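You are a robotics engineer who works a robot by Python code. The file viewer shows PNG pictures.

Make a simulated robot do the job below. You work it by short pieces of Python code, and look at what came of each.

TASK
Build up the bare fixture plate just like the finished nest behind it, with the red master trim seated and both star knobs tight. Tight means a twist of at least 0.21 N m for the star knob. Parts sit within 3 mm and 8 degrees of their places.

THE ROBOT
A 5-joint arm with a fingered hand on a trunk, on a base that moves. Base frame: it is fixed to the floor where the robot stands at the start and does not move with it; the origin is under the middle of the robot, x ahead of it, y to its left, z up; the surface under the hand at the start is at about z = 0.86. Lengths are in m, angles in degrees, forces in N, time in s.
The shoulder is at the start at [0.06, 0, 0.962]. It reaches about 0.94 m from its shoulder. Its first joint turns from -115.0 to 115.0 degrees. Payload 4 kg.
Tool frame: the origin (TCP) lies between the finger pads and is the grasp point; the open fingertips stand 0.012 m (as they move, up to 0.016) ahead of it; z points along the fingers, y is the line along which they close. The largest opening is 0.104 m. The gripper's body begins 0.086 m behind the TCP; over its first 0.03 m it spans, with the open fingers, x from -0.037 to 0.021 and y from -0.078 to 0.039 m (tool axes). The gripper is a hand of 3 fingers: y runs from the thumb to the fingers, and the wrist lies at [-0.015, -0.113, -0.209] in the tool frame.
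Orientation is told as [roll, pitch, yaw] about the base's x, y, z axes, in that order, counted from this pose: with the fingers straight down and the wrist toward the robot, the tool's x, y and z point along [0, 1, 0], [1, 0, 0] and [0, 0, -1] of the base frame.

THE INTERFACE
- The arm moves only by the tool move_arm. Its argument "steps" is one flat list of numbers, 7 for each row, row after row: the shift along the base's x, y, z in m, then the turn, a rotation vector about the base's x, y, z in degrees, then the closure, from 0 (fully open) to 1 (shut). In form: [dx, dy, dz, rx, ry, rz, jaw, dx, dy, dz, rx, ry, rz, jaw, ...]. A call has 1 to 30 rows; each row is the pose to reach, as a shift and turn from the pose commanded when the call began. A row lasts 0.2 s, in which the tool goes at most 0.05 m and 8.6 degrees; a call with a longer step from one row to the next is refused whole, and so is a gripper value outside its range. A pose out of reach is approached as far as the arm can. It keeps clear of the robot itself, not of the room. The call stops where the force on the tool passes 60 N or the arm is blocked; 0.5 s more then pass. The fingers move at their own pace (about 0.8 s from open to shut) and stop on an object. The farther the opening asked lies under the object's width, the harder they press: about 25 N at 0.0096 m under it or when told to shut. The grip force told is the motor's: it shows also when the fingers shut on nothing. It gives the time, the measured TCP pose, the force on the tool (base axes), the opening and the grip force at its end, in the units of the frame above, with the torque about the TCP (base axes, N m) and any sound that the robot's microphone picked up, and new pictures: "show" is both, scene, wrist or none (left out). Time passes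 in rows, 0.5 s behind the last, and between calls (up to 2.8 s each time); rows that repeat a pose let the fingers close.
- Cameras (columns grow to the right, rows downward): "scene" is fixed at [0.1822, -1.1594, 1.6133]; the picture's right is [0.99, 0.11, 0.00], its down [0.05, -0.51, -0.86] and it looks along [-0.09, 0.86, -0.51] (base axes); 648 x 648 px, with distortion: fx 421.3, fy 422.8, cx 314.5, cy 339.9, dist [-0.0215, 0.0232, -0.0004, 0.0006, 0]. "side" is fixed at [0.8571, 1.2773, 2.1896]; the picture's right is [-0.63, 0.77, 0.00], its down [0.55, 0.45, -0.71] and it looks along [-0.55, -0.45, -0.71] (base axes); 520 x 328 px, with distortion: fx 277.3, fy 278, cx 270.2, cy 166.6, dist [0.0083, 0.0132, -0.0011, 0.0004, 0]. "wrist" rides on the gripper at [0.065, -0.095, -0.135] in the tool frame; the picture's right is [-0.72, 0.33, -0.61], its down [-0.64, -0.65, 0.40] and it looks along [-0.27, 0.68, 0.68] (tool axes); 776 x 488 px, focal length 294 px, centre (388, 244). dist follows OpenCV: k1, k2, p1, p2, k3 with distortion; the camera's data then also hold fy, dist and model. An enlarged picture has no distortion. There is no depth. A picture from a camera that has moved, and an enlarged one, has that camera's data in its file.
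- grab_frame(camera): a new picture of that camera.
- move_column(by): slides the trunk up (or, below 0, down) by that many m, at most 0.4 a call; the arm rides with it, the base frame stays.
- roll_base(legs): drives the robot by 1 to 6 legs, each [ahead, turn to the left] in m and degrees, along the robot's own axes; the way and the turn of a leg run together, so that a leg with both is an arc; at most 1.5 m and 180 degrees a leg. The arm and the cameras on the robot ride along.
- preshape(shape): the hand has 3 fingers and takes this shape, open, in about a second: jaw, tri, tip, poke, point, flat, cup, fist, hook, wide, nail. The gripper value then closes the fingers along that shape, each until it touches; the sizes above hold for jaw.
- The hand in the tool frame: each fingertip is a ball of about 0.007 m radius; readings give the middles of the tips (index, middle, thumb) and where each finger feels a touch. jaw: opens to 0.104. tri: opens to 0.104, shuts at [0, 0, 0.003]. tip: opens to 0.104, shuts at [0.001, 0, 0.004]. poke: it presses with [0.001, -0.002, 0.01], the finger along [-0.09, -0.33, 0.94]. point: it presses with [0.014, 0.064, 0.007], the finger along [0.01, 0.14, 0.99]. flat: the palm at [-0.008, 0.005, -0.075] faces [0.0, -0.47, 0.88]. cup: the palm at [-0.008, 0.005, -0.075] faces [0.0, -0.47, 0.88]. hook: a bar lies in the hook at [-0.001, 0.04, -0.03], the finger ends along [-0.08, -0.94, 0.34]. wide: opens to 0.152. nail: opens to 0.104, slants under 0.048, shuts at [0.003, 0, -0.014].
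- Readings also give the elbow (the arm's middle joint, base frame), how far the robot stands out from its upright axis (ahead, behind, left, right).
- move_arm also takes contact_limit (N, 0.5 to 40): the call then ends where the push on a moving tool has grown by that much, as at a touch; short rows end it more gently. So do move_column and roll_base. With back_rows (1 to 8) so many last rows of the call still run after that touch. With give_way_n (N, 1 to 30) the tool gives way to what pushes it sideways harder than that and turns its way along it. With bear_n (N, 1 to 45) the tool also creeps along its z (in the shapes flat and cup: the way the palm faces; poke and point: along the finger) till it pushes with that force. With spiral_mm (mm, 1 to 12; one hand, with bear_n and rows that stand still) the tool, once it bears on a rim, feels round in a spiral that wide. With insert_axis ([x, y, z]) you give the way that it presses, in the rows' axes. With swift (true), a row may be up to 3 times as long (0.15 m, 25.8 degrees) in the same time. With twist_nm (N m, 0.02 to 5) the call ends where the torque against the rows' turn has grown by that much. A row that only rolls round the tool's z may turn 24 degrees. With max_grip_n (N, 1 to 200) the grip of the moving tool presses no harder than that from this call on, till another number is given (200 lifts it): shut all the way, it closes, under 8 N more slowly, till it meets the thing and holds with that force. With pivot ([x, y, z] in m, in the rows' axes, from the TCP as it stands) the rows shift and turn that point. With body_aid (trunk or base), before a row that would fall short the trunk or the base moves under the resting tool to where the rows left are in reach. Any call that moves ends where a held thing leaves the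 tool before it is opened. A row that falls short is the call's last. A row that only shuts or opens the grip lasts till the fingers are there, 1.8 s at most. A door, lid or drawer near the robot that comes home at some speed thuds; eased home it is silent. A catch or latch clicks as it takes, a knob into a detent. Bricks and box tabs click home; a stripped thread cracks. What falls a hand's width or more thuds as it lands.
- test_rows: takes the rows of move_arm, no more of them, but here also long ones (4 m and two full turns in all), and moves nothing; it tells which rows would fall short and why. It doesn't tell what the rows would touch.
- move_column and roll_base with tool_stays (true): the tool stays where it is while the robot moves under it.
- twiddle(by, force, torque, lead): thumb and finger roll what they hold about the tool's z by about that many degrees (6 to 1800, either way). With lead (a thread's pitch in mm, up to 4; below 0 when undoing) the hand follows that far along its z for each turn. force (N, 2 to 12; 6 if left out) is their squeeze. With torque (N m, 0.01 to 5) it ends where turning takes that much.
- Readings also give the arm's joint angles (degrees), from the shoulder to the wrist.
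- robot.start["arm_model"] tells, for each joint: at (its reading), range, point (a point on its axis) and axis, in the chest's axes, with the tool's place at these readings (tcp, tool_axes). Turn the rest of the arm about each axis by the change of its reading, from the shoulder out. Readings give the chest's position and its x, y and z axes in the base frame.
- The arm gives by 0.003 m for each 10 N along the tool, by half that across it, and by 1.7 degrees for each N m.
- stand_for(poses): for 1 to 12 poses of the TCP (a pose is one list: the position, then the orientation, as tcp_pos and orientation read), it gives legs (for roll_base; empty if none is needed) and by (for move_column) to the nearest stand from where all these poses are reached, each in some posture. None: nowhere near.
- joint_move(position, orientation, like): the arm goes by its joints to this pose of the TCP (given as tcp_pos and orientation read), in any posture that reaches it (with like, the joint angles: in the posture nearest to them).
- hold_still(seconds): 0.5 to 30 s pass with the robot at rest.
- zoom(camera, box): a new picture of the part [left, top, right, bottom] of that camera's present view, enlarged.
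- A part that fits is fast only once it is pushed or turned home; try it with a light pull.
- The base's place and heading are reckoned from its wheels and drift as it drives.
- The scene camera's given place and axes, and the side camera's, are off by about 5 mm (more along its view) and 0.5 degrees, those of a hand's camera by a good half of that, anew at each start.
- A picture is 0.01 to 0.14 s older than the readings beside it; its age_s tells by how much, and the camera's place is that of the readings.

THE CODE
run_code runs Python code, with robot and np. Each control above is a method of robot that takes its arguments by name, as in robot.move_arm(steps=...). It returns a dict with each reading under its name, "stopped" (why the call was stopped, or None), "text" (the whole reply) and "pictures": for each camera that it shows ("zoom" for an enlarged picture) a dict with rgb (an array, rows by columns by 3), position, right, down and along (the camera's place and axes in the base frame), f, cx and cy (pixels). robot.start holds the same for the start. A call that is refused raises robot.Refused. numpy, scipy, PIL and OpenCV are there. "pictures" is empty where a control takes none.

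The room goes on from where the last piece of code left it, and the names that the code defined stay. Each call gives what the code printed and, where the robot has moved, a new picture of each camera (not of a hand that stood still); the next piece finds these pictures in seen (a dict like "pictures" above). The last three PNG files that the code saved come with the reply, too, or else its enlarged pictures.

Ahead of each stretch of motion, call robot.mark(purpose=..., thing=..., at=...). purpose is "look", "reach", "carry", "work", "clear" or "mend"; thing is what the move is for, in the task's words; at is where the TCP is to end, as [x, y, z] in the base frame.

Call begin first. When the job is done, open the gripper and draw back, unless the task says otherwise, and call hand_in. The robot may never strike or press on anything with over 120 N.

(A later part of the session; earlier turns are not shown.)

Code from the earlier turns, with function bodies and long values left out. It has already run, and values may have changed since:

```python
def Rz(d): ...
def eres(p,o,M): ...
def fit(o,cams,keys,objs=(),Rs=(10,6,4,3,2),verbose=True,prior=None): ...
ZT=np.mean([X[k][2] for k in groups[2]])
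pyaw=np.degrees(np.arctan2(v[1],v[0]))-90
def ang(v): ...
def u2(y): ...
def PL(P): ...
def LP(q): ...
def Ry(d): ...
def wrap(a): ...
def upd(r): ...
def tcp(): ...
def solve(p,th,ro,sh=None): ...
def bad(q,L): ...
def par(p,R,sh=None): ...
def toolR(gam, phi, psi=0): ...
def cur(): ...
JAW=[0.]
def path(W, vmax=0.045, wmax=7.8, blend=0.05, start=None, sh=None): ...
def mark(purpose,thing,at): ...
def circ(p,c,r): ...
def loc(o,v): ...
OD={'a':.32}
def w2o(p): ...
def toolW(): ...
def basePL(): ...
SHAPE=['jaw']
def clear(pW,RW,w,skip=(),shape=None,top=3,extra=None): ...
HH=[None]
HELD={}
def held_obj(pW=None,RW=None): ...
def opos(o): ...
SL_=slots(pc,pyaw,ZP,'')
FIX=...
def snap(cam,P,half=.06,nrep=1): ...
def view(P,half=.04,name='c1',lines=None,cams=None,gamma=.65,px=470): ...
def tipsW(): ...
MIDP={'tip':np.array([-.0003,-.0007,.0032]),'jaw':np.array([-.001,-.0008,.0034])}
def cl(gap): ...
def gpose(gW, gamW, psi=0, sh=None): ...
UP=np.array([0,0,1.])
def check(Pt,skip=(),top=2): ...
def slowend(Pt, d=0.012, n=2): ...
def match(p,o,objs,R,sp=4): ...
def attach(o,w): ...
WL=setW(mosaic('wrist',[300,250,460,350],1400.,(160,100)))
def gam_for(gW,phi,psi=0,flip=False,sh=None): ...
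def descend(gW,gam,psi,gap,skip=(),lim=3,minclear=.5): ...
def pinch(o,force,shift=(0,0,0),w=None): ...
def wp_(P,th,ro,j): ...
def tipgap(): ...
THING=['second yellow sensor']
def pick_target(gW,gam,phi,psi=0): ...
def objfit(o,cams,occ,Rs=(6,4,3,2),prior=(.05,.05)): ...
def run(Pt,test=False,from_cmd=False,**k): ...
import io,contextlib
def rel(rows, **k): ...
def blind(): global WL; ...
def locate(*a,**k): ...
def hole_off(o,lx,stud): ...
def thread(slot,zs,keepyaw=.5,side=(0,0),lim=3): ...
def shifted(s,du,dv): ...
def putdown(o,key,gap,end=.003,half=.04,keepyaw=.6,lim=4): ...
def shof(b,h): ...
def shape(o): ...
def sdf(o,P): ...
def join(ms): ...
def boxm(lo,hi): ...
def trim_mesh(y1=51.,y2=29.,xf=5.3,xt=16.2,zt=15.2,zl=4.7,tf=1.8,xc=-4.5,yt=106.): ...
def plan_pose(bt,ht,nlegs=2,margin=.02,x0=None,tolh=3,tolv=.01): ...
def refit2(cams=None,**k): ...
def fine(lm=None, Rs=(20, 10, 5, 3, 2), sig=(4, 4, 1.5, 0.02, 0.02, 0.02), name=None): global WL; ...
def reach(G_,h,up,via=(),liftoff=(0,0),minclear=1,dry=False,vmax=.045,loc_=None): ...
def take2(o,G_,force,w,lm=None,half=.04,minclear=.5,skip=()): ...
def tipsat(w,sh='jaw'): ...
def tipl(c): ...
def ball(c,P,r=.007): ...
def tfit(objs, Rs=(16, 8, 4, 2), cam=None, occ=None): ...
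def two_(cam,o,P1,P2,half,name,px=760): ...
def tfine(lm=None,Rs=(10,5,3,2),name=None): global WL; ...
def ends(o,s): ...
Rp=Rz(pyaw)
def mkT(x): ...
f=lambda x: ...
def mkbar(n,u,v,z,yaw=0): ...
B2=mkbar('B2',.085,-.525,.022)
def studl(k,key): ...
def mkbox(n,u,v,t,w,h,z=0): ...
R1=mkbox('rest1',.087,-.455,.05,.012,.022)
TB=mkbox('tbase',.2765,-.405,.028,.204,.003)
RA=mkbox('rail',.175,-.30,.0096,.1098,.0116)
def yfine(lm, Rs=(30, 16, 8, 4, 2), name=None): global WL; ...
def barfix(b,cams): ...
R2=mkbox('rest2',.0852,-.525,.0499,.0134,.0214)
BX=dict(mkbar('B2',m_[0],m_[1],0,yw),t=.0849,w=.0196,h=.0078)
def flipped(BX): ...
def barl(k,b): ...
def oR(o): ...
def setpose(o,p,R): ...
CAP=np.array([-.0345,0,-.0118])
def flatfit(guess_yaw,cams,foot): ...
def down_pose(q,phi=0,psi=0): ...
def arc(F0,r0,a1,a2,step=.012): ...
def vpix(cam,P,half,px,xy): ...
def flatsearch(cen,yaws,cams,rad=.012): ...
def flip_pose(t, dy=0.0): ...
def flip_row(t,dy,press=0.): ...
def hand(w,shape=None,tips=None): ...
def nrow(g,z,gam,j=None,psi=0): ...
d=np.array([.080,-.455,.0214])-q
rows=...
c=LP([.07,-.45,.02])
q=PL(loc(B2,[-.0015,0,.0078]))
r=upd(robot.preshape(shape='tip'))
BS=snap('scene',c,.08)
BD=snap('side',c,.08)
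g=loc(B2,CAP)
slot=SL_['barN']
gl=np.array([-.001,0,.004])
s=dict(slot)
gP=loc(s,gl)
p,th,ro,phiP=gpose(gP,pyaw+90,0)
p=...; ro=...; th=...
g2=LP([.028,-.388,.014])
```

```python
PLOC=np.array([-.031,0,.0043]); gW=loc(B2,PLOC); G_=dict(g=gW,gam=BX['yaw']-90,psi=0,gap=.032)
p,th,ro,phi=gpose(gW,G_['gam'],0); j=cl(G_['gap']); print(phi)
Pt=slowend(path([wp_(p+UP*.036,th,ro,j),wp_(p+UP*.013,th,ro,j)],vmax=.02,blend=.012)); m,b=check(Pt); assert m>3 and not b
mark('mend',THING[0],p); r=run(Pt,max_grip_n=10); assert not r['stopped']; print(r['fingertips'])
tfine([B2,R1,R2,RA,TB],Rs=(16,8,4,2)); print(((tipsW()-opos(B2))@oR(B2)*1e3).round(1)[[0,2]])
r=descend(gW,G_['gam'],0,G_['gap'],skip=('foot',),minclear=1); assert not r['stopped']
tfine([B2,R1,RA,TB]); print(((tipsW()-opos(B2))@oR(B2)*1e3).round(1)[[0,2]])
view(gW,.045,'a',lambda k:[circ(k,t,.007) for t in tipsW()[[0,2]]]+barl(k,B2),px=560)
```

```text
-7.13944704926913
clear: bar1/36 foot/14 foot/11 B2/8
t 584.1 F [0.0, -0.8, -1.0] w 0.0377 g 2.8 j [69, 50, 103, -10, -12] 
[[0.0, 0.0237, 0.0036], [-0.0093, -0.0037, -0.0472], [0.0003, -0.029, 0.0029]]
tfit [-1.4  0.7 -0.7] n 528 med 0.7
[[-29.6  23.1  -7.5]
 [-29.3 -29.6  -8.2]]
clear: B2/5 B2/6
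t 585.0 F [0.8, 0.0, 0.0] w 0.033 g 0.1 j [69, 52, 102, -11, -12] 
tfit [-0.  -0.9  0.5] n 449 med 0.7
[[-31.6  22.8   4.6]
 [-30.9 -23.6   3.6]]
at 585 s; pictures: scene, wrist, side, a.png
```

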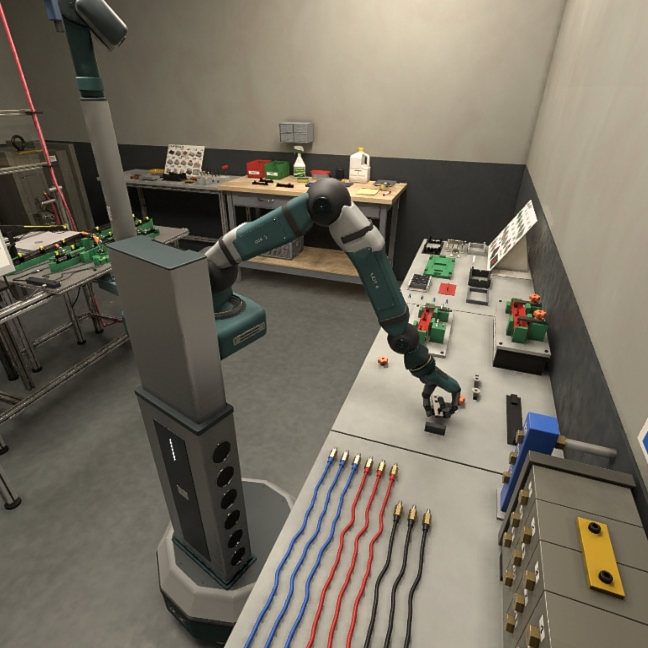

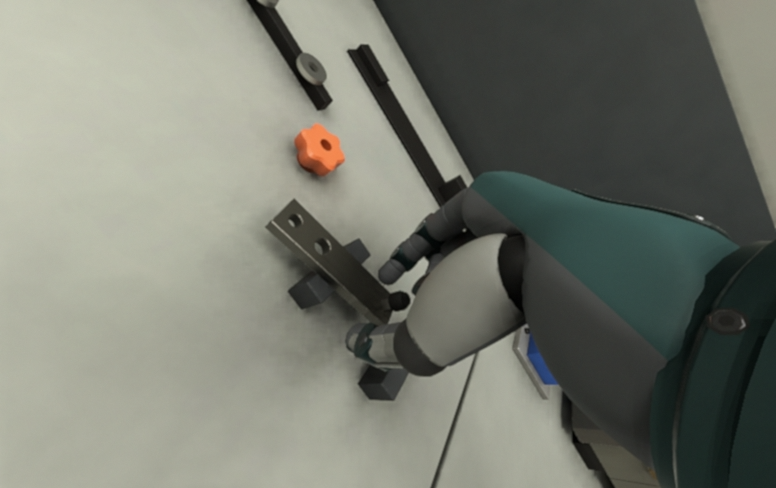

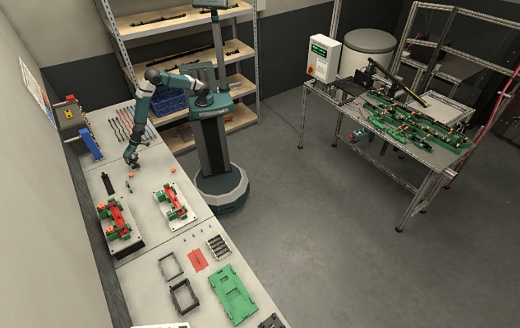

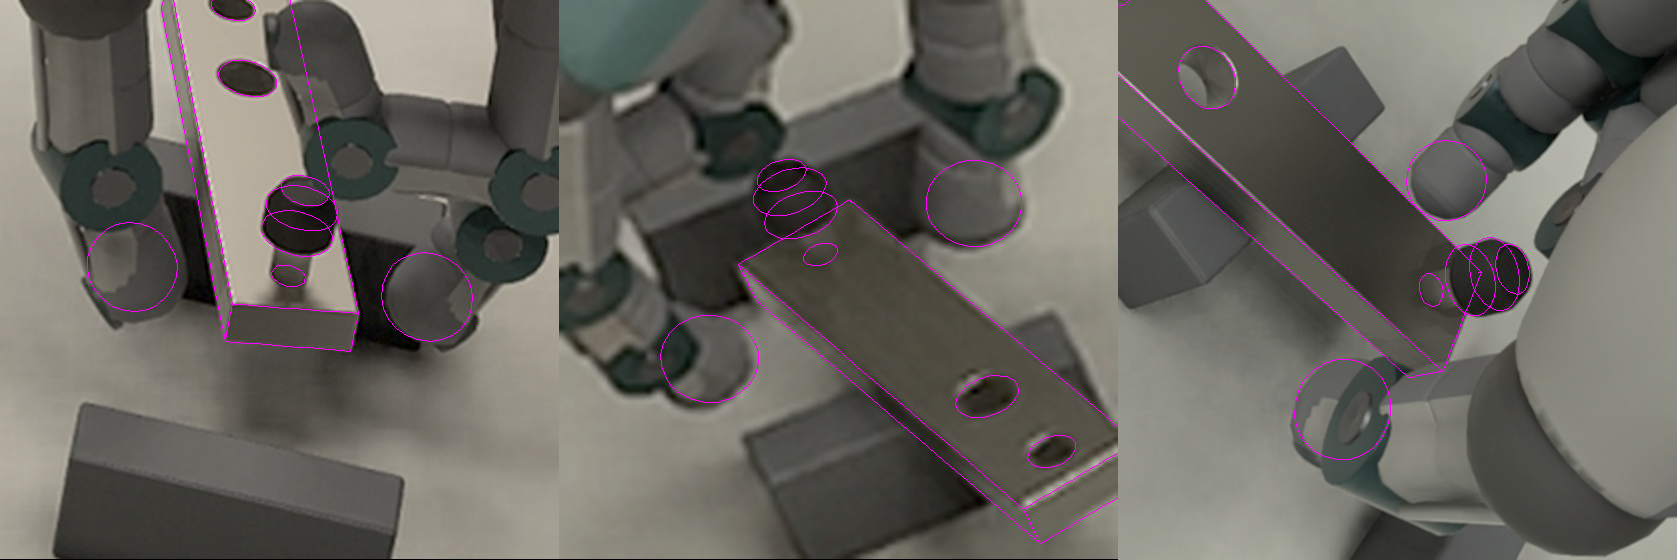

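```python
r=pinch(B2,8,(0,0,.0007),.021); print(r['touch']); HELD['w']=.0196; assert r['grasp_force']>4 and abs(tipgap()-.021)<.005
pW,RW=toolW(); tl_=((tipsW()-opos(B2))@oR(B2))[[0,2]]; print((tl_*1e3).round(1)); PLOC=np.array([tl_[:,0].mean(),0,.0042]); OFF=(pW+RW@MIDP['tip'])-loc(B2,PLOC); print(OFF@Rp*1e3)
y0=BX['yaw']; xe=(-.4483-PL(opos(B2))[1])/np.sin(np.radians(y0-pyaw)); E_=loc(B2,[xe,0,.0078]); t1=np.degrees(np.arcsin((E_[2]-ZT)/(.04245-xe))); H1=E_+(.04245-xe)*np.cos(np.radians(t1))*u2(y0); H1[2]=ZT; print(xe,t1,PL(H1))
DY=(pyaw+57.5+90)-y0
def flip_pose(t,dy=None):
    dy=DY*np.clip((t-45)/85,0,1) if dy is None else dy
    R=Rz(y0+dy)@Ry(t)@np.diag([1,-1,-1]); f=u2(y0+dy)
    o=E_-R@[xe,0,.0078] if t<t1 else H1-R@[.04245,0,.0078] if t<=90 else H1+.0078*f-R@[.04245,0,0]
    return o,R,dy
def flip_row(t,press=0.):
    o,R,dy=flip_pose(t); P=o+R@PLOC+OFF+R[:,0]*press; p,th,ro,phi=gpose(P,y0+dy-90,0); return wp_(p,th,ro,1.)
Pt=np.array([flip_row(t) for t in(2,7,15,24,32,38,43,47)]); print((Pt[:,:3]-cur()[:3]).round(4)[[0,-1]])
mark('mend',THING[0],Pt[-1,:3]); r=run(Pt); print(r['fingertips'],r.get('touch'))
o,R,dy=flip_pose(47); setpose(B2,o,R); attach(B2,.0196); blind(); c=LP([.06,-.43,.03]); cams=[snap('scene',c,.08),snap('side',c,.08),WL]
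objfit(B2,cams,[R1,R2],Rs=(16,10,6,4,2)); attach(B2,.0196); print(((tipsW()-opos(B2))@oR(B2)*1e3).round(1)[[0,2]],PL(loc(B2,[.04245,0,.0078])),(oR(B2).T@Rp).round(3))
view(c,.07,'a',lambda k:barl(k,B2),px=560,cams=cams)
```

```text
t 586.9 F [-0.5, -0.6, 1.3] w 0.0145 g 7.9 j [69, 51, 102, -11, -12] 
    tips [[0.0008, 0.0156, 0.0042], [-0.009, -0.0038, -0.0511], [-0.0001, -0.0146, 0.0031]]
[[0.0012, 0.0108, 0.0041], None, [0.0003, -0.0092, 0.0029]]
[[-30.8  15.9   4.3]
 [-31.5 -14.3   3. ]]
[-0.2697 -0.673   1.0917]
0.004427594534530034 34.88291849783465 [ 0.0705 -0.418   0.    ]
[[0.     0.0001 0.0012]
 [0.003  0.019  0.0309]]
t 589.0 F [-0.4, 0.0, -1.0] w 0.0146 g 7.8 j [67, 47, 104, -8, -11] 
[[-0.0001, 0.0148, 0.0041], [-0.0077, -0.0036, -0.0587], [-0.0001, -0.0146, 0.0031]] [[-0.0001, 0.0113, 0.0051], None, [0.0002, -0.009, 0.0034]]
B2 n [82, 79, 138] med [0.71, 0.32, 0.28] hand shift [-0.1 -0.4 -0.4]
[[-32.3  13.6   2. ]
 [-31.9 -15.8   1.5]] [ 0.0689 -0.4172  0.0004] [[-0.217  0.69  -0.691]
 [ 0.962  0.273 -0.029]
 [ 0.168 -0.671 -0.723]]
at 589 s; pictures: scene, wrist, side, a.png
```

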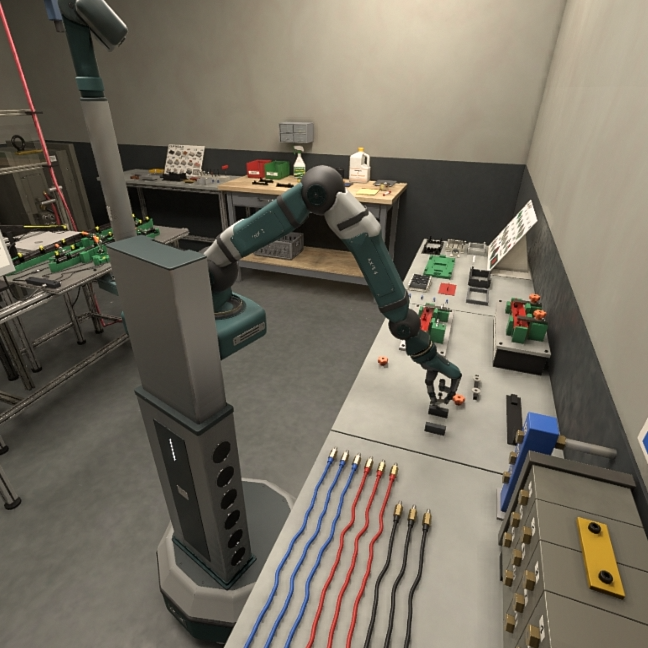

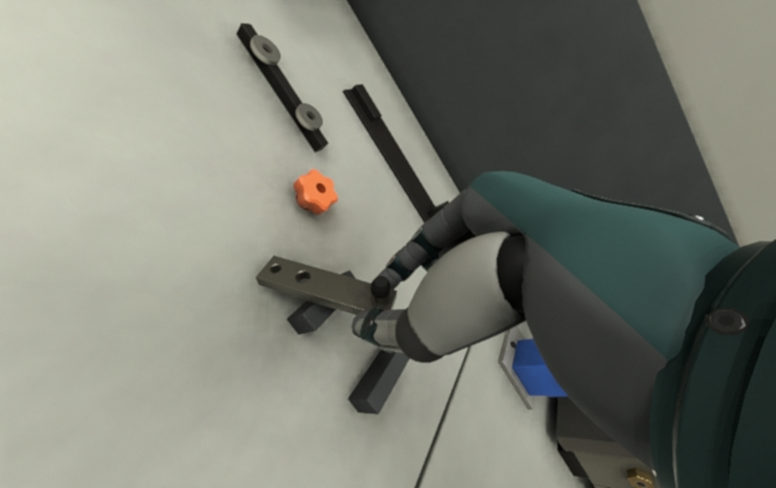

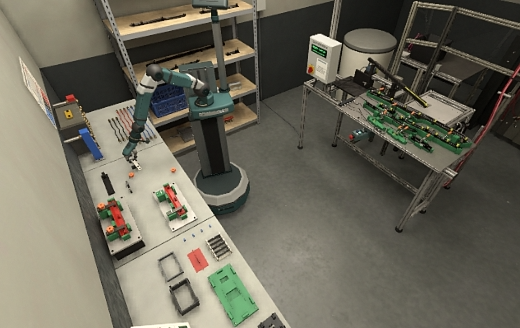

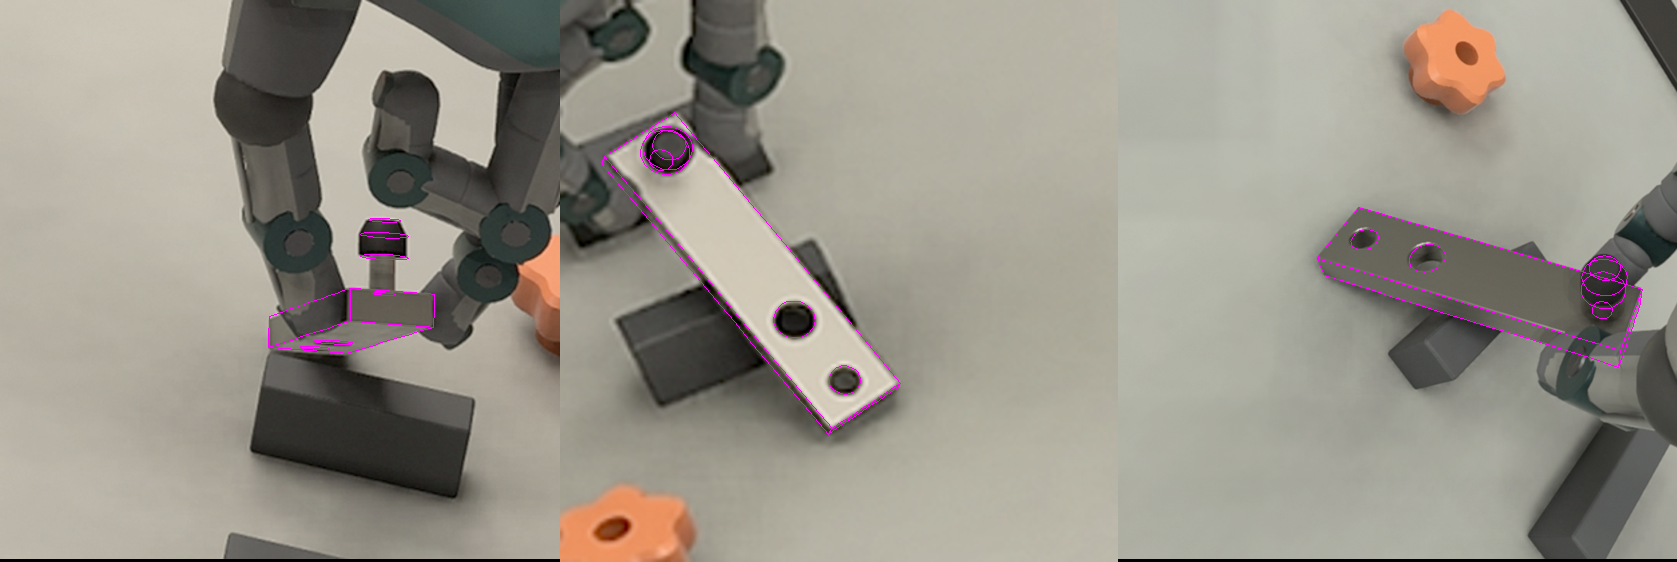

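```python
def reanchor():
    global PLOC,OFF
    pW,RW=toolW(); m_=pW+RW@MIDP['tip']; PLOC=(m_-opos(B2))@oR(B2); OFF=np.zeros(3); print('pinch in bar',(PLOC*1e3).round(1))
reanchor(); H1=loc(B2,[.04245,0,.0078]); H1[2]=ZT
ts=[47,53,60,67,74,81,88,95,102,109,116,122,126]
Pt=np.array([flip_row(t,.0016*np.clip((t-44)/25,0,1)) for t in ts]); check(Pt,('foot','bar1')); print(np.diff(np.r_[[cur()],Pt[:,:5]],axis=0).round(3)[[0,1,5,-1]])
mark('mend',THING[0],Pt[-1,:3]); r=run(Pt); print(r['fingertips'],r.get('touch'),r['wrist_force'])
o,R,dy=flip_pose(126); setpose(B2,o,R); attach(B2,.0196); blind(); c=LP([.045,-.40,.03]); cams=[snap('scene',c,.08),snap('side',c,.08),WL]
objfit(B2,cams,[R1,R2],Rs=(24,16,10,6,4,2)); attach(B2,.0196); print(((tipsW()-opos(B2))@oR(B2)*1e3).round(1)[[0,2]],PL(loc(B2,[.04245,0,0])),(oR(B2).T@Rp).round(3))
view(c,.07,'a',lambda k:barl(k,B2),px=560,cams=cams)
```

```text
pinch in bar [-32.5  -1.9   1.6]
clear: table/2 table/5 table/7 table/9 table/9 table/9 table/7 table/6 table/3 table/-1 table/-5 table/-10 table/-14
[[-0.002  0.004  0.002 -0.035  0.193]
 [ 0.003  0.006  0.004 -0.287 -2.805]
 [-0.001  0.009  0.001 -0.746 -3.295]
 [-0.004  0.003 -0.003 -1.441 -2.512]]
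t 592.0 F [0.3, 0.0, 1.1] w 0.0146 g 7.7 j [56, 45, 120, -35, -51] 
[[-0.0001, 0.0148, 0.0041], [-0.0077, -0.0036, -0.0587], [-0.0001, -0.0146, 0.0031]] [[0.0003, 0.0114, 0.0046], None, [0.0, -0.0088, 0.0031]] [0.3, 0.0, 1.1]
B2 n [47, 13, 35] med [0.73, 0.19, 1.17] hand shift [-0. -0. -0.]
[[-32.4  10.9  -1.5]
 [-32.3 -18.3   2.8]] [ 0.0649 -0.4146 -0.0006] [[ 0.474 -0.369 -0.799]
 [ 0.672  0.739  0.058]
 [ 0.569 -0.564  0.598]]
at 592 s; pictures: scene, wrist, side, a.png
```

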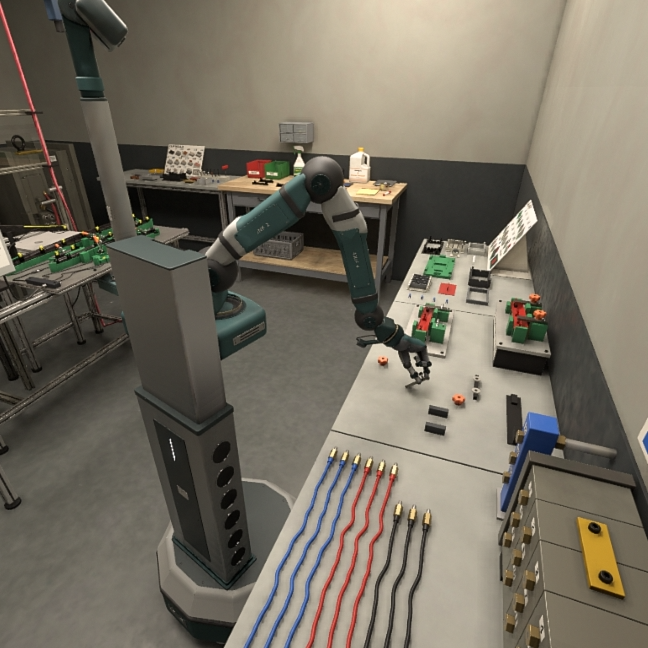

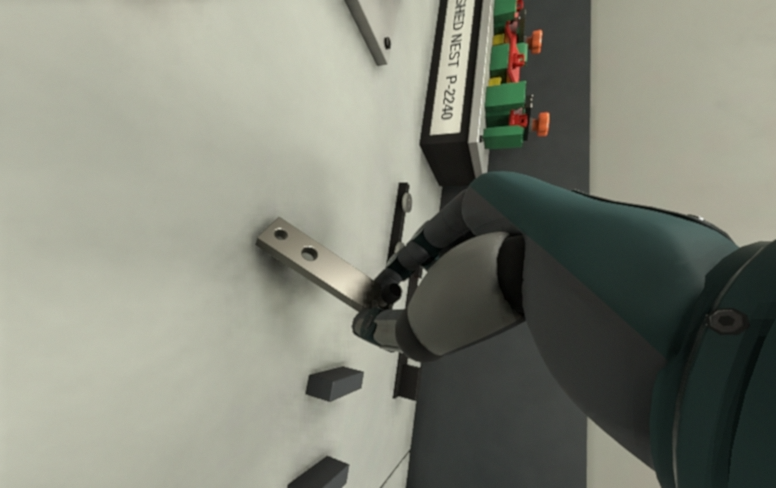

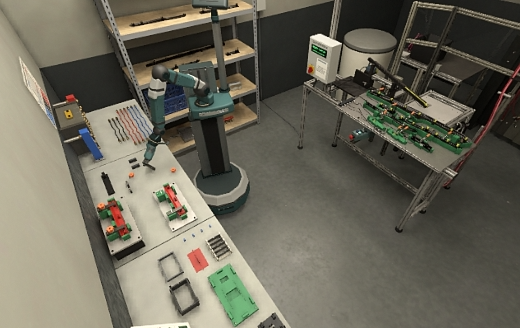

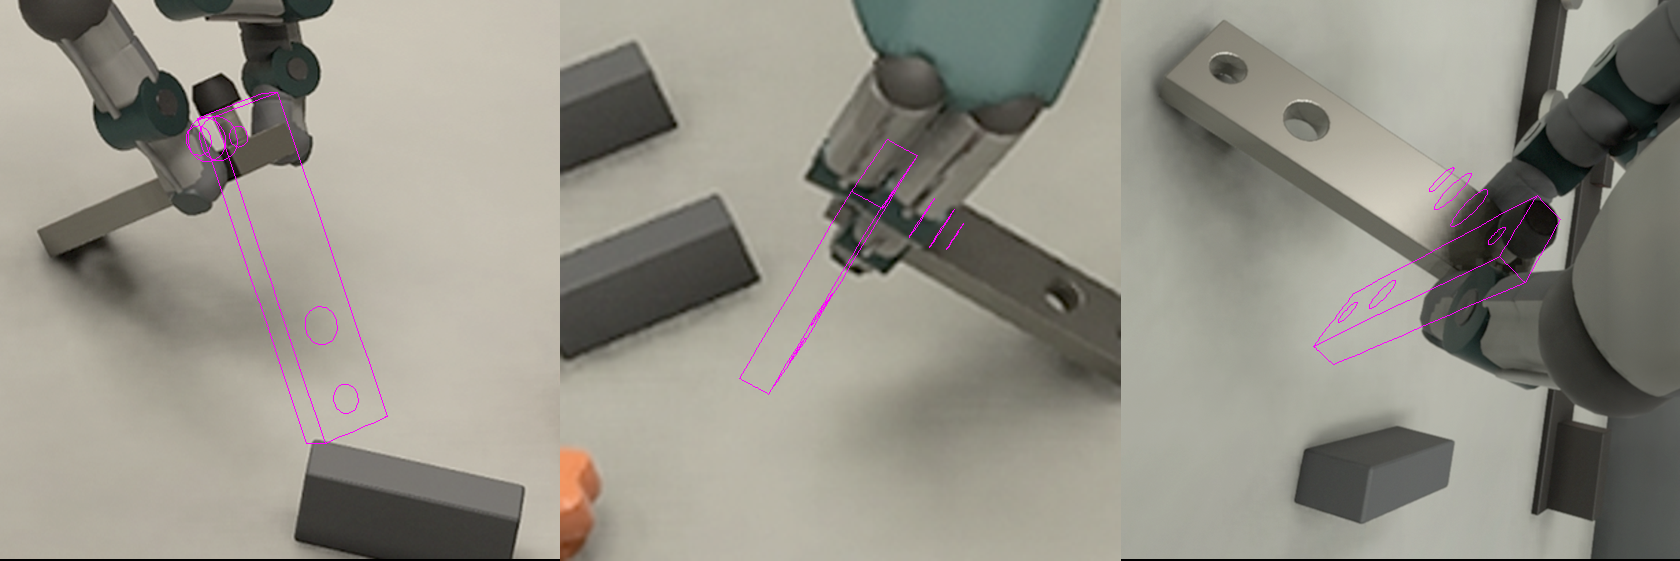

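```python
def tiltfit(ts,c=None,half=.08):
    pW,RW=toolW(); m_=pW+RW@MIDP['tip']; yb=ang(RW[:,1])+90; c=m_-UP*.025 if c is None else c; cams=[snap('scene',c,half),snap('side',c,half),WL]; best=None; st=(dict(OD),WL['position'].copy(),HH[0])
    for t in ts:
        OD.update(st[0]); WL['position']=st[1].copy(); HH[0]=st[2]
        R=Rz(yb)@Ry(t)@np.diag([1,-1,-1]); b=dict(B2); setpose(b,m_-R@PLOC,R)
        with contextlib.redirect_stdout(io.StringIO()):
            try: objfit(b,cams,[R1,R2],Rs=(24,16,10,6,4,2))
            except Exception: continue
        M=[(k,match(k,b,[R1,R2],2)) for k in cams]; sc=sum((abs(eres(k,b,m))<.9).sum() for k,m in M if m is not None)
        if best is None or sc>best[0]: best=(sc,b,dict(OD),WL['position'].copy(),HH[0])
    B2.update(best[1]); OD.update(best[2]); WL['position']=best[3]; HH[0]=best[4]; attach(B2,.0196); R=oR(B2); yb=ang(-R[:,1])-90; f=u2(yb)
    t=np.degrees(np.arctan2(-R[2,0],R[:,0]@f))%360; print('score',best[0],'tilt',round(t,1),'plane',round(wrap(yb-pyaw),1),'roll',round(np.degrees(R[2,1]),1),'ends',PL(loc(B2,[.04245,0,.0078])),PL(loc(B2,[.04245,0,0])))
    print(((tipsW()-opos(B2))@oR(B2)*1e3).round(1)[[0,2]]); view(c,half*.9,'a',lambda k:barl(k,B2),px=560,cams=cams); return t,yb
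blind(); t_,yb=tiltfit((44,50,56)); pW,RW=toolW(); print(ang(RW[:,1])-pyaw,cur())
```

```text
score 218 tilt 47.2 plane 143.5 roll 0.0 ends [-0.0087 -0.3619 -0.0001] [-0.0133 -0.3585  0.0052]
[[-31.6  13.    1.4]
 [-32.6 -16.4   1.2]]
55.60648564866377 [  0.3696  -0.2088   0.9227 130.1422 -50.6821]
at 592 s; pictures: a.png
```

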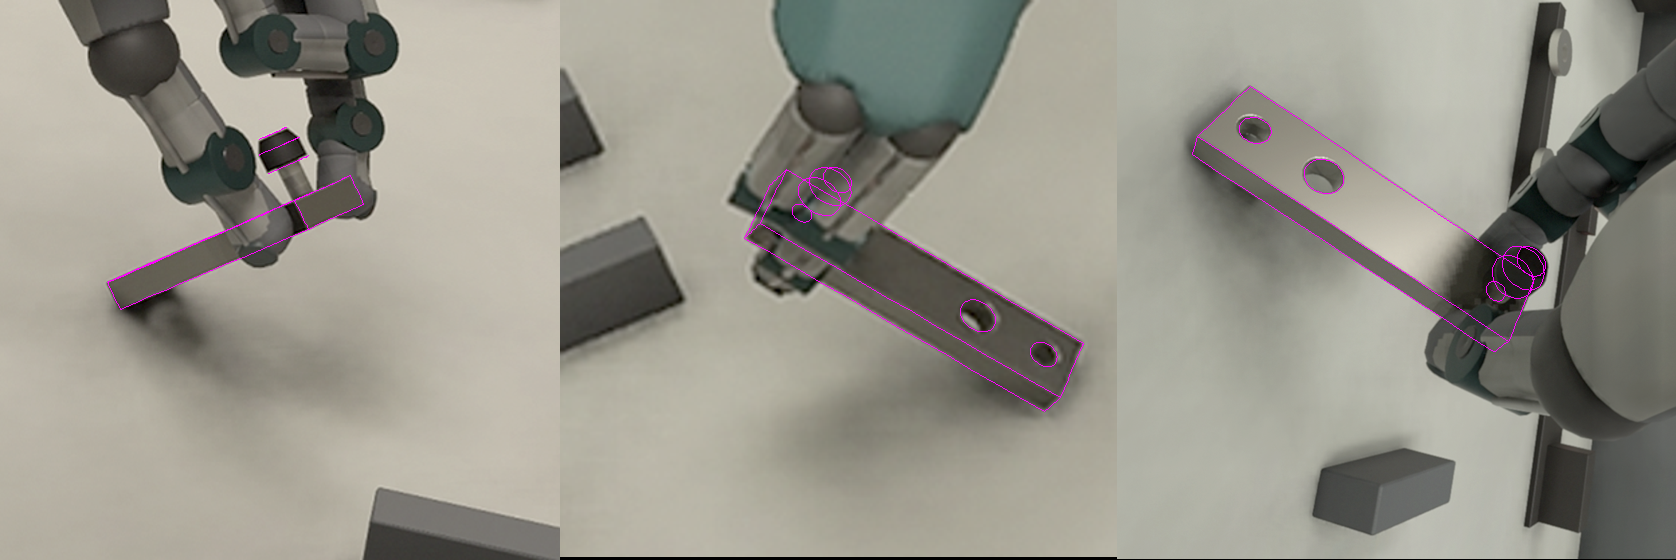

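```python
def prow(P,phi,j=1.):
    ga=gam_for(P,phi); p,th,ro,ph=gpose(P,ga,0); return wp_(p,th,ro,j)
pW,RW=toolW(); m_=pW+RW@MIDP['tip']; Pe=LP([.060,-.412,.082])
Pt=np.array([prow(m_+(Pe-m_)*[s,s,0]+UP*(Pe[2]-m_[2])*z,ph) for s,z,ph in((0,0,-36),(.03,.2,-35),(.12,.5,-34),(.25,.75,-34),(.42,.92,-37),(.6,1,-41),(.78,1,-45),(.92,1,-48.5),(1,1,-51))]); check(Pt,('foot','table'))
mark('mend',THING[0],Pt[-1,:3]); r=run(Pt,max_grip_n=5); print(r['fingertips'],r.get('touch'),r['wrist_force']); assert not r['stopped']
locate(False,Rs=(10,5,3,2)) if False else blind(); t_,yb=tiltfit((60,68,76,84))
```

```text
clear: bar1/65 bar1/67 bar1/68 bar1/69 bar1/67 bar1/64 bar1/61 bar1/59 bar1/54
t 594.4 F [0.4, -0.5, -0.8] w 0.0166 g 4.8 j [58, 46, 121, -47, -64] 
[[-0.0001, 0.0148, 0.0041], [-0.0081, -0.003, -0.0571], [0.0004, -0.0155, 0.0032]] [[0.0005, 0.0106, 0.0037], None, [-0.0001, -0.0111, 0.0029]] [0.4, -0.5, -0.8]
score 271 tilt 81.0 plane 150.6 roll 0.1 ends [ 0.0565 -0.4078  0.0061] [ 0.0498 -0.4041  0.0073]
[[-32.5  13.7   2. ]
 [-32.6 -16.6   1.2]]
at 594 s; pictures: scene, wrist, side, a.png
```

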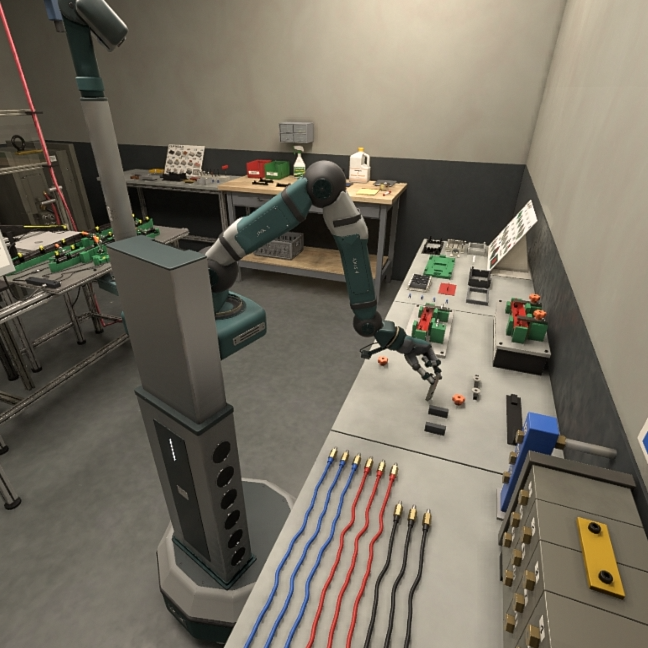

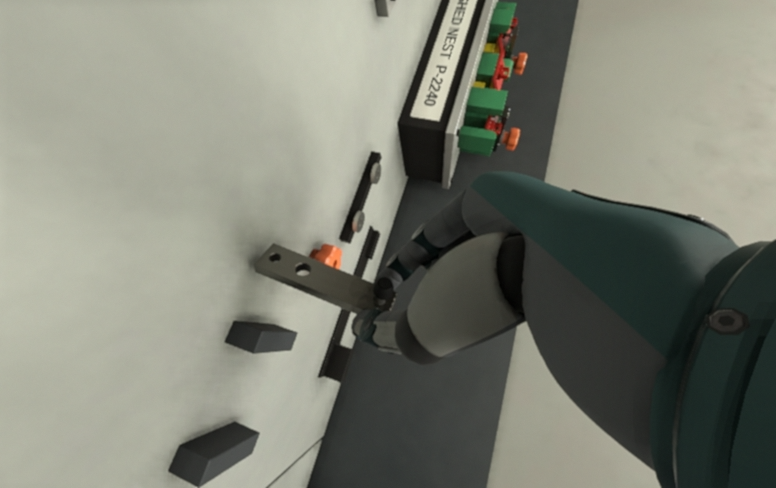

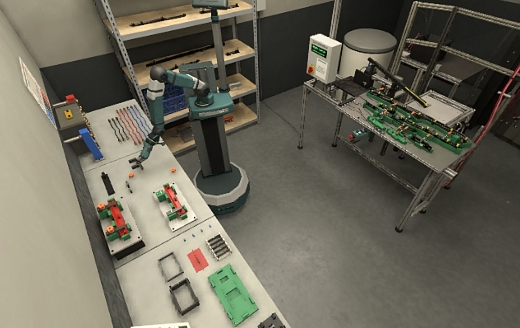

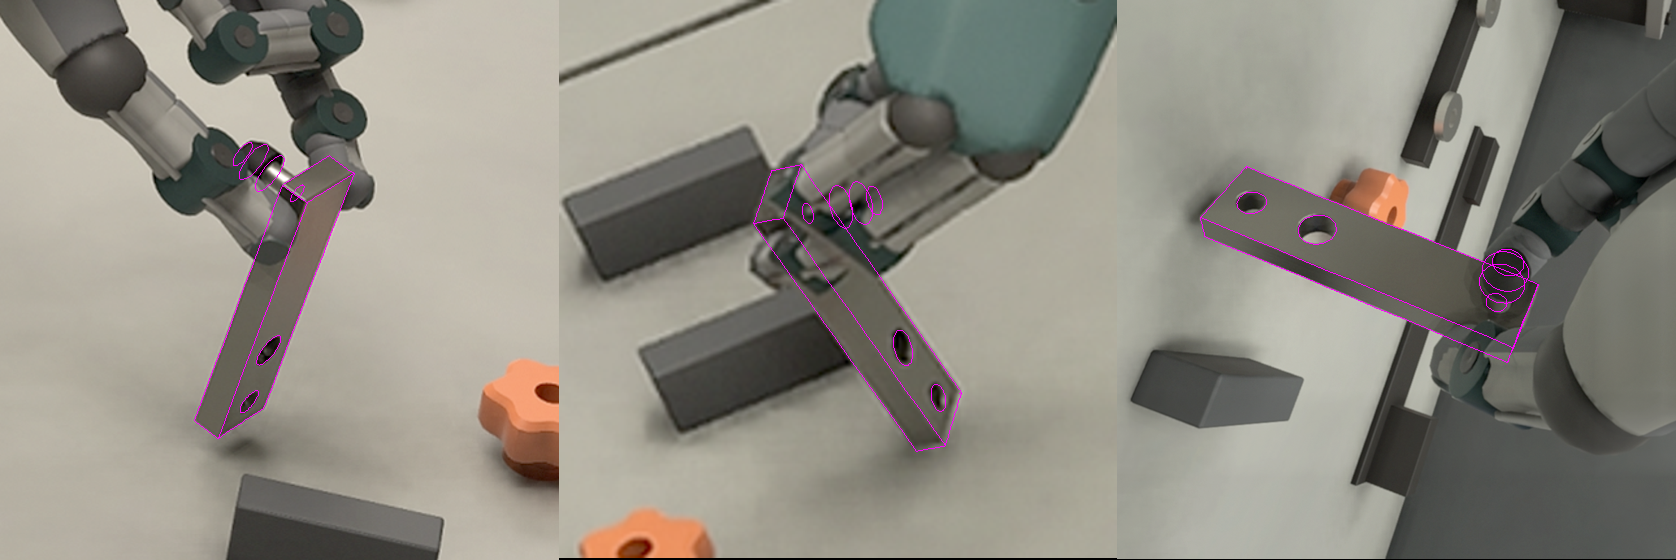

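```python
mark('mend',THING[0],tcp()[0]-UP*.007)
z0=tcp()[0][2]; r=rel([(0,0,-z*1e-3) for z in(2.5,4.5,5.7,6.7,7.6,8.5,9.3)],contact_limit=1.8); dz=z0-tcp()[0][2]; print(dz,r['wrist_force'],r['fingertips'])
H1=loc(B2,[.04245,0,.0078]); H1[2]=ZT; y0=yb; t1=0; DY=(pyaw+147.3)-y0; T0_=t_
setpose(B2,opos(B2)-UP*.0061,oR(B2)); reanchor(); print(PLOC)
def flip_pose(t):
    dy=DY*np.clip((t-T0_)/50,0,1); R=Rz(y0+dy)@Ry(t)@np.diag([1,-1,-1]); f=u2(y0+dy)
    o=H1-R@[.04245,0,.0078] if t<=90 else H1+.0078*f-R@[.04245,0,0]
    return o,R,dy
Pt=np.array([flip_row(t,max(0,.0018-(dz-.0061))) for t in(83,87,92,97,103,109,114,118,121)]); print(np.diff(np.r_[[cur()],Pt[:,:5]],axis=0).round(4))
r=run(Pt); print(r['fingertips'],r.get('touch'),r['wrist_force'])
blind(); t_,yb=tiltfit((70,100,112,121))
```

```text
t 596.2 F [0.7, -0.5, 0.3] w 0.0166 g 5.2 j [58, 48, 120, -48, -64] STOP stopped in row 7: the force on the tool changed by as much as was aske
0.007975959021374046 [0.7, -0.5, 0.3] [[-0.0001, 0.0148, 0.0041], [-0.0081, -0.003, -0.0571], [0.0004, -0.0155, 0.0032]]
pinch in bar [-31.4  -2.7   2.1]
[-0.0314 -0.0027  0.0021]
Traceback (most recent call last):
  File "code270", line 9, in <module>
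    Pt=np.array([flip_row(t,max(0,.0018-(dz-.0061))) for t in(83,87,92,97,103,109,114,118,121)]); print(np.diff(np.r_[[cur()],Pt[:,:5]],axis=0).round(4))
                 ~~~~~~~~^^^^^^^^^^^^^^^^^^^^^^^^^^^
  File "code266", line 11, in flip_row
    o,R,dy=flip_pose(t); P=o+R@PLOC+OFF+R[:,0]*press; p,th,ro,phi=gpose(P,y0+dy-90,0); return wp_(p,th,ro,1.)
                                                                  ~~~~~^^^^^^^^^^^^^^
  File "code37", line 9, in gpose
    th,ro,phi=grasp_par(p,gamW-OD['a'],sh,psi); R=solve(p,th,ro,sh)[0]; p=w2o(gW)-R@MIDP[SHAPE[0]]
              ~~~~~~~~~^^^^^^^^^^^^^^^^^^^^^^^
ValueError: f(a) and f(b) must have different signs
at 596 s; pictures: scene, wrist, side
```

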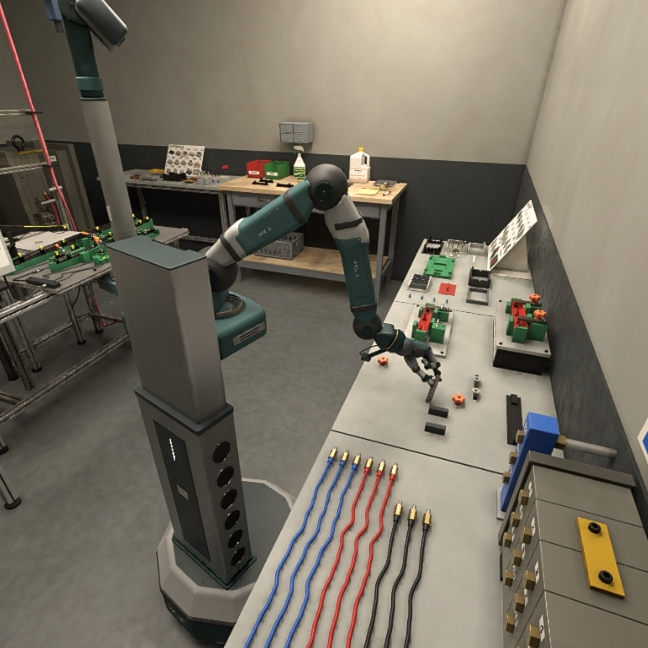

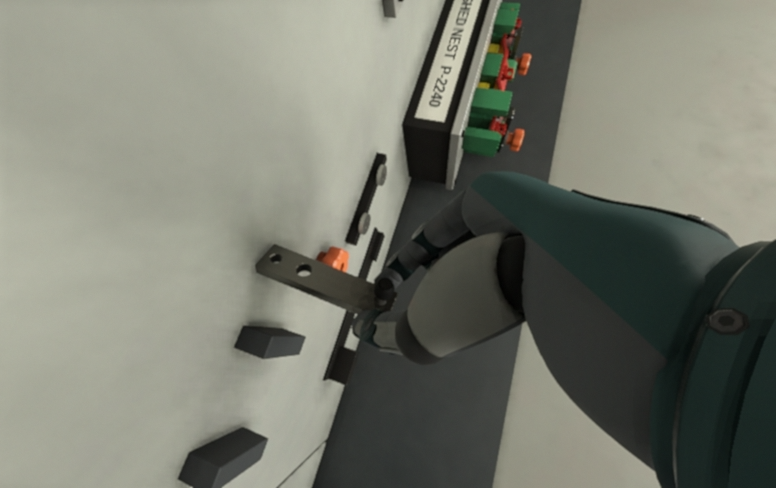

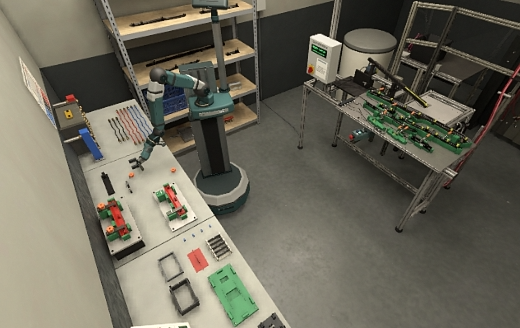

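```python
gam0=ang(toolW()[1][:,1]); print(gam0-pyaw)
def flip_row(t,press=0.):
    o,R,dy=flip_pose(t); P=o+R@PLOC+R[:,0]*press; p,th,ro,phi=gpose(P,gam0+dy,0); return wp_(p,th,ro,1.)
Pt=np.array([flip_row(t,.0009) for t in(82,86,91,97,103,109,114,118,121)]); print(np.diff(np.r_[[cur()],Pt[:,:5]],axis=0).round(4))
mark('mend',THING[0],Pt[-1,:3]); r=run(Pt); print(r['fingertips'],r.get('touch'),r['wrist_force'])
blind(); t_,yb=tiltfit((70,100,112,121))
```

```text
61.07484985144747
Traceback (most recent call last):
  File "code271", line 4, in <module>
    Pt=np.array([flip_row(t,.0009) for t in(82,86,91,97,103,109,114,118,121)]); print(np.diff(np.r_[[cur()],Pt[:,:5]],axis=0).round(4))
                 ~~~~~~~~^^^^^^^^^
  File "code271", line 3, in flip_row
    o,R,dy=flip_pose(t); P=o+R@PLOC+R[:,0]*press; p,th,ro,phi=gpose(P,gam0+dy,0); return wp_(p,th,ro,1.)
                                                              ~~~~~^^^^^^^^^^^^^
  File "code37", line 9, in gpose
    th,ro,phi=grasp_par(p,gamW-OD['a'],sh,psi); R=solve(p,th,ro,sh)[0]; p=w2o(gW)-R@MIDP[SHAPE[0]]
              ~~~~~~~~~^^^^^^^^^^^^^^^^^^^^^^^
ValueError: f(a) and f(b) must have different signs
at 596 s; pictures: none, as the robot has not moved
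```

```python
def prow(P,phi,j=1.,psi=0):
    ga=gam_for(P,phi,psi); R=toolR(ga-OD['a'],phi,psi); p=w2o(P)-R@MIDP[SHAPE[0]]; th,ro,res=par(p,R); return wp_(p,th,ro,j)
def flip_row(t,press=0.):
    o,R,dy=flip_pose(t); P=o+R@PLOC+R[:,0]*press; return prow(P,np.interp(t,[81,121,165],[-51,-43,-36]))
Pt=np.array([flip_row(t,.0009) for t in(82,86,91,97,103,109,114,118,121)]); print(np.diff(np.r_[[cur()],Pt[:,:5]],axis=0).round(4)); print([round(ang(solve(w[:3],w[3],w[4])[0][:,1])+OD['a']-pyaw,1) for w in Pt])
assert np.abs(Pt[0,:3]-cur()[:3]).max()<.003
mark('mend',THING[0],Pt[-1,:3]); r=run(Pt); print(r['fingertips'],r.get('touch'),r['wrist_force'])
blind(); t_,yb=tiltfit((70,100,112,121))
```

```text
[[-0.0002  0.0012 -0.0008  0.1412  0.1038]
 [-0.0027  0.0026  0.0002  0.572   0.6498]
 [-0.0042 -0.0026 -0.0002  0.7104  0.8233]
 [ 0.0017 -0.0093 -0.0003  0.8453  1.0046]
 [ 0.0131 -0.0061 -0.0011  0.8372  1.0235]
 [ 0.0179  0.0078 -0.0018  0.8287  1.0433]
 [ 0.0082  0.0186 -0.0021  0.6837  0.885 ]
 [-0.0033  0.0186 -0.0021  0.5423  0.7186]
 [-0.0093  0.0127 -0.0018  0.4039  0.5453]]
[np.float64(61.1), np.float64(60.9), np.float64(60.2), np.float64(58.7), np.float64(57.6), np.float64(57.9), np.float64(59.2), np.float64(60.5), np.float64(61.3)]
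t 598.6 F [0.4, -0.2, 0.3] w 0.0169 g 5.0 j [54, 48, 114, -36, -57] 
[[-0.0001, 0.0148, 0.0041], [-0.0081, -0.003, -0.0571], [-0.0004, -0.0156, 0.0033]] [[-0.0002, 0.01, 0.0031], None, [-0.0006, -0.0097, 0.0028]] [0.4, -0.2, 0.3]
score 75 tilt 62.0 plane 153.7 roll -0.8 ends [ 0.042  -0.3506 -0.003 ] [ 0.0358 -0.3475  0.0007]
[[-29.1  12.    1.6]
 [-28.7 -18.4   0.1]]
at 599 s; pictures: scene, wrist, side, a.png
```

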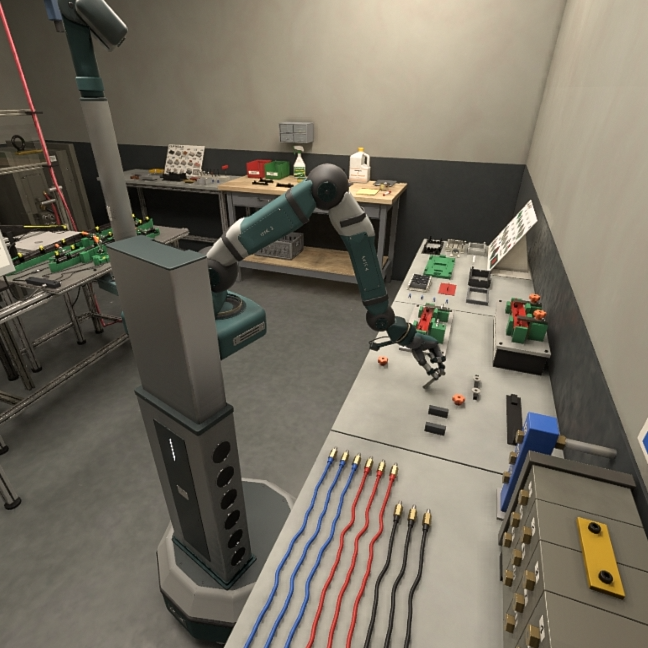

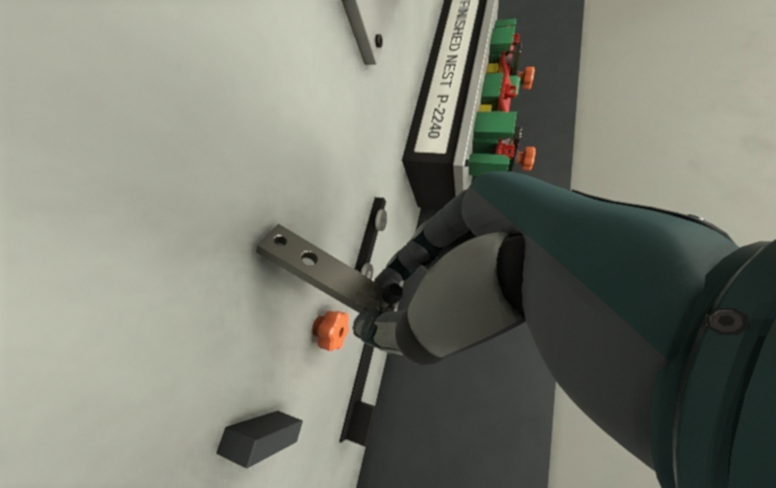

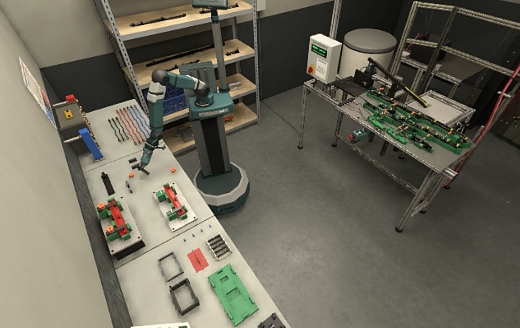

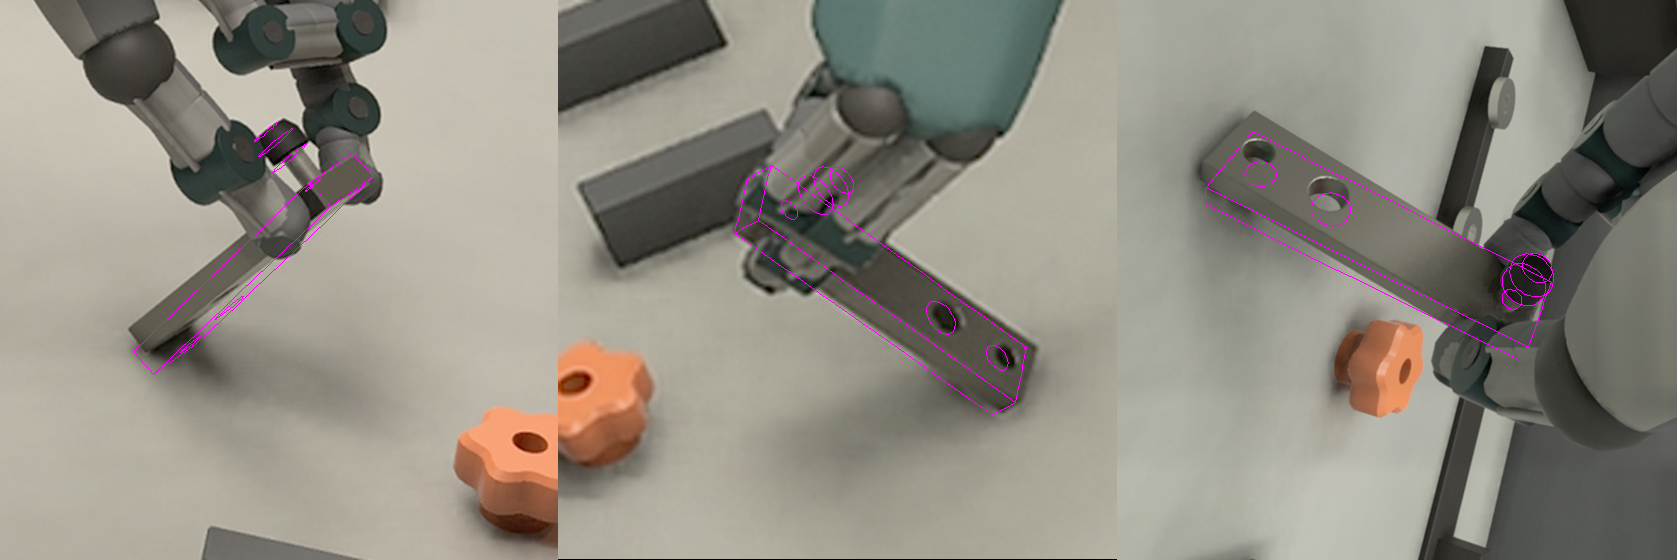

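```python
PLOC=np.array([-.0325,-.0015,.0017]); blind(); t_,yb=tiltfit((52,57))
pW,RW=toolW(); m_=pW+RW@MIDP['tip']; Pe=LP([.060,-.405,.080]); print(PL(m_))
Pt=np.array([prow(m_+(Pe-m_)*[s,s,0]+UP*(Pe[2]-m_[2])*z,ph) for s,z,ph in((.02,.2,-41),(.1,.5,-37),(.2,.8,-34),(.32,1,-33),(.45,1,-35),(.6,1,-39),(.76,1,-44),(.9,1,-48.5),(1,1,-51))]); m,b=check(Pt,('foot','table')); assert m>5 and not b
mark('mend',THING[0],Pt[-1,:3]); r=run(Pt); print(r['fingertips'],r.get('touch'),r['wrist_force']); assert not r['stopped']
blind(); t_,yb=tiltfit((68,76,84))
```

```text
score 212 tilt 58.1 plane 150.1 roll 0.2 ends [ 0.0379 -0.3456 -0.0026] [ 0.0321 -0.3424  0.0015]
[[-30.8  13.    1.6]
 [-31.7 -17.4   1.4]]
[ 0.0654 -0.3646  0.0637]
clear: K2/61 K2/63 K2/65 K2/66 K2/66 K2/66 bar1/63 bar1/60 bar1/55
t 600.7 F [-0.5, -0.3, -0.4] w 0.017 g 4.9 j [57, 46, 121, -47, -64] 
[[-0.0001, 0.0148, 0.0041], [-0.0081, -0.003, -0.0571], [-0.0004, -0.0156, 0.0033]] [[-0.0004, 0.0106, 0.0046], None, [0.0, -0.0101, 0.0033]] [-0.5, -0.3, -0.4]
score 236 tilt 82.6 plane 150.9 roll 1.8 ends [ 0.0577 -0.3996  0.0059] [ 0.051  -0.3959  0.0069]
[[-31.   14.2   2.9]
 [-32.7 -16.2   2.7]]
at 601 s; pictures: scene, wrist, side, a.png
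```

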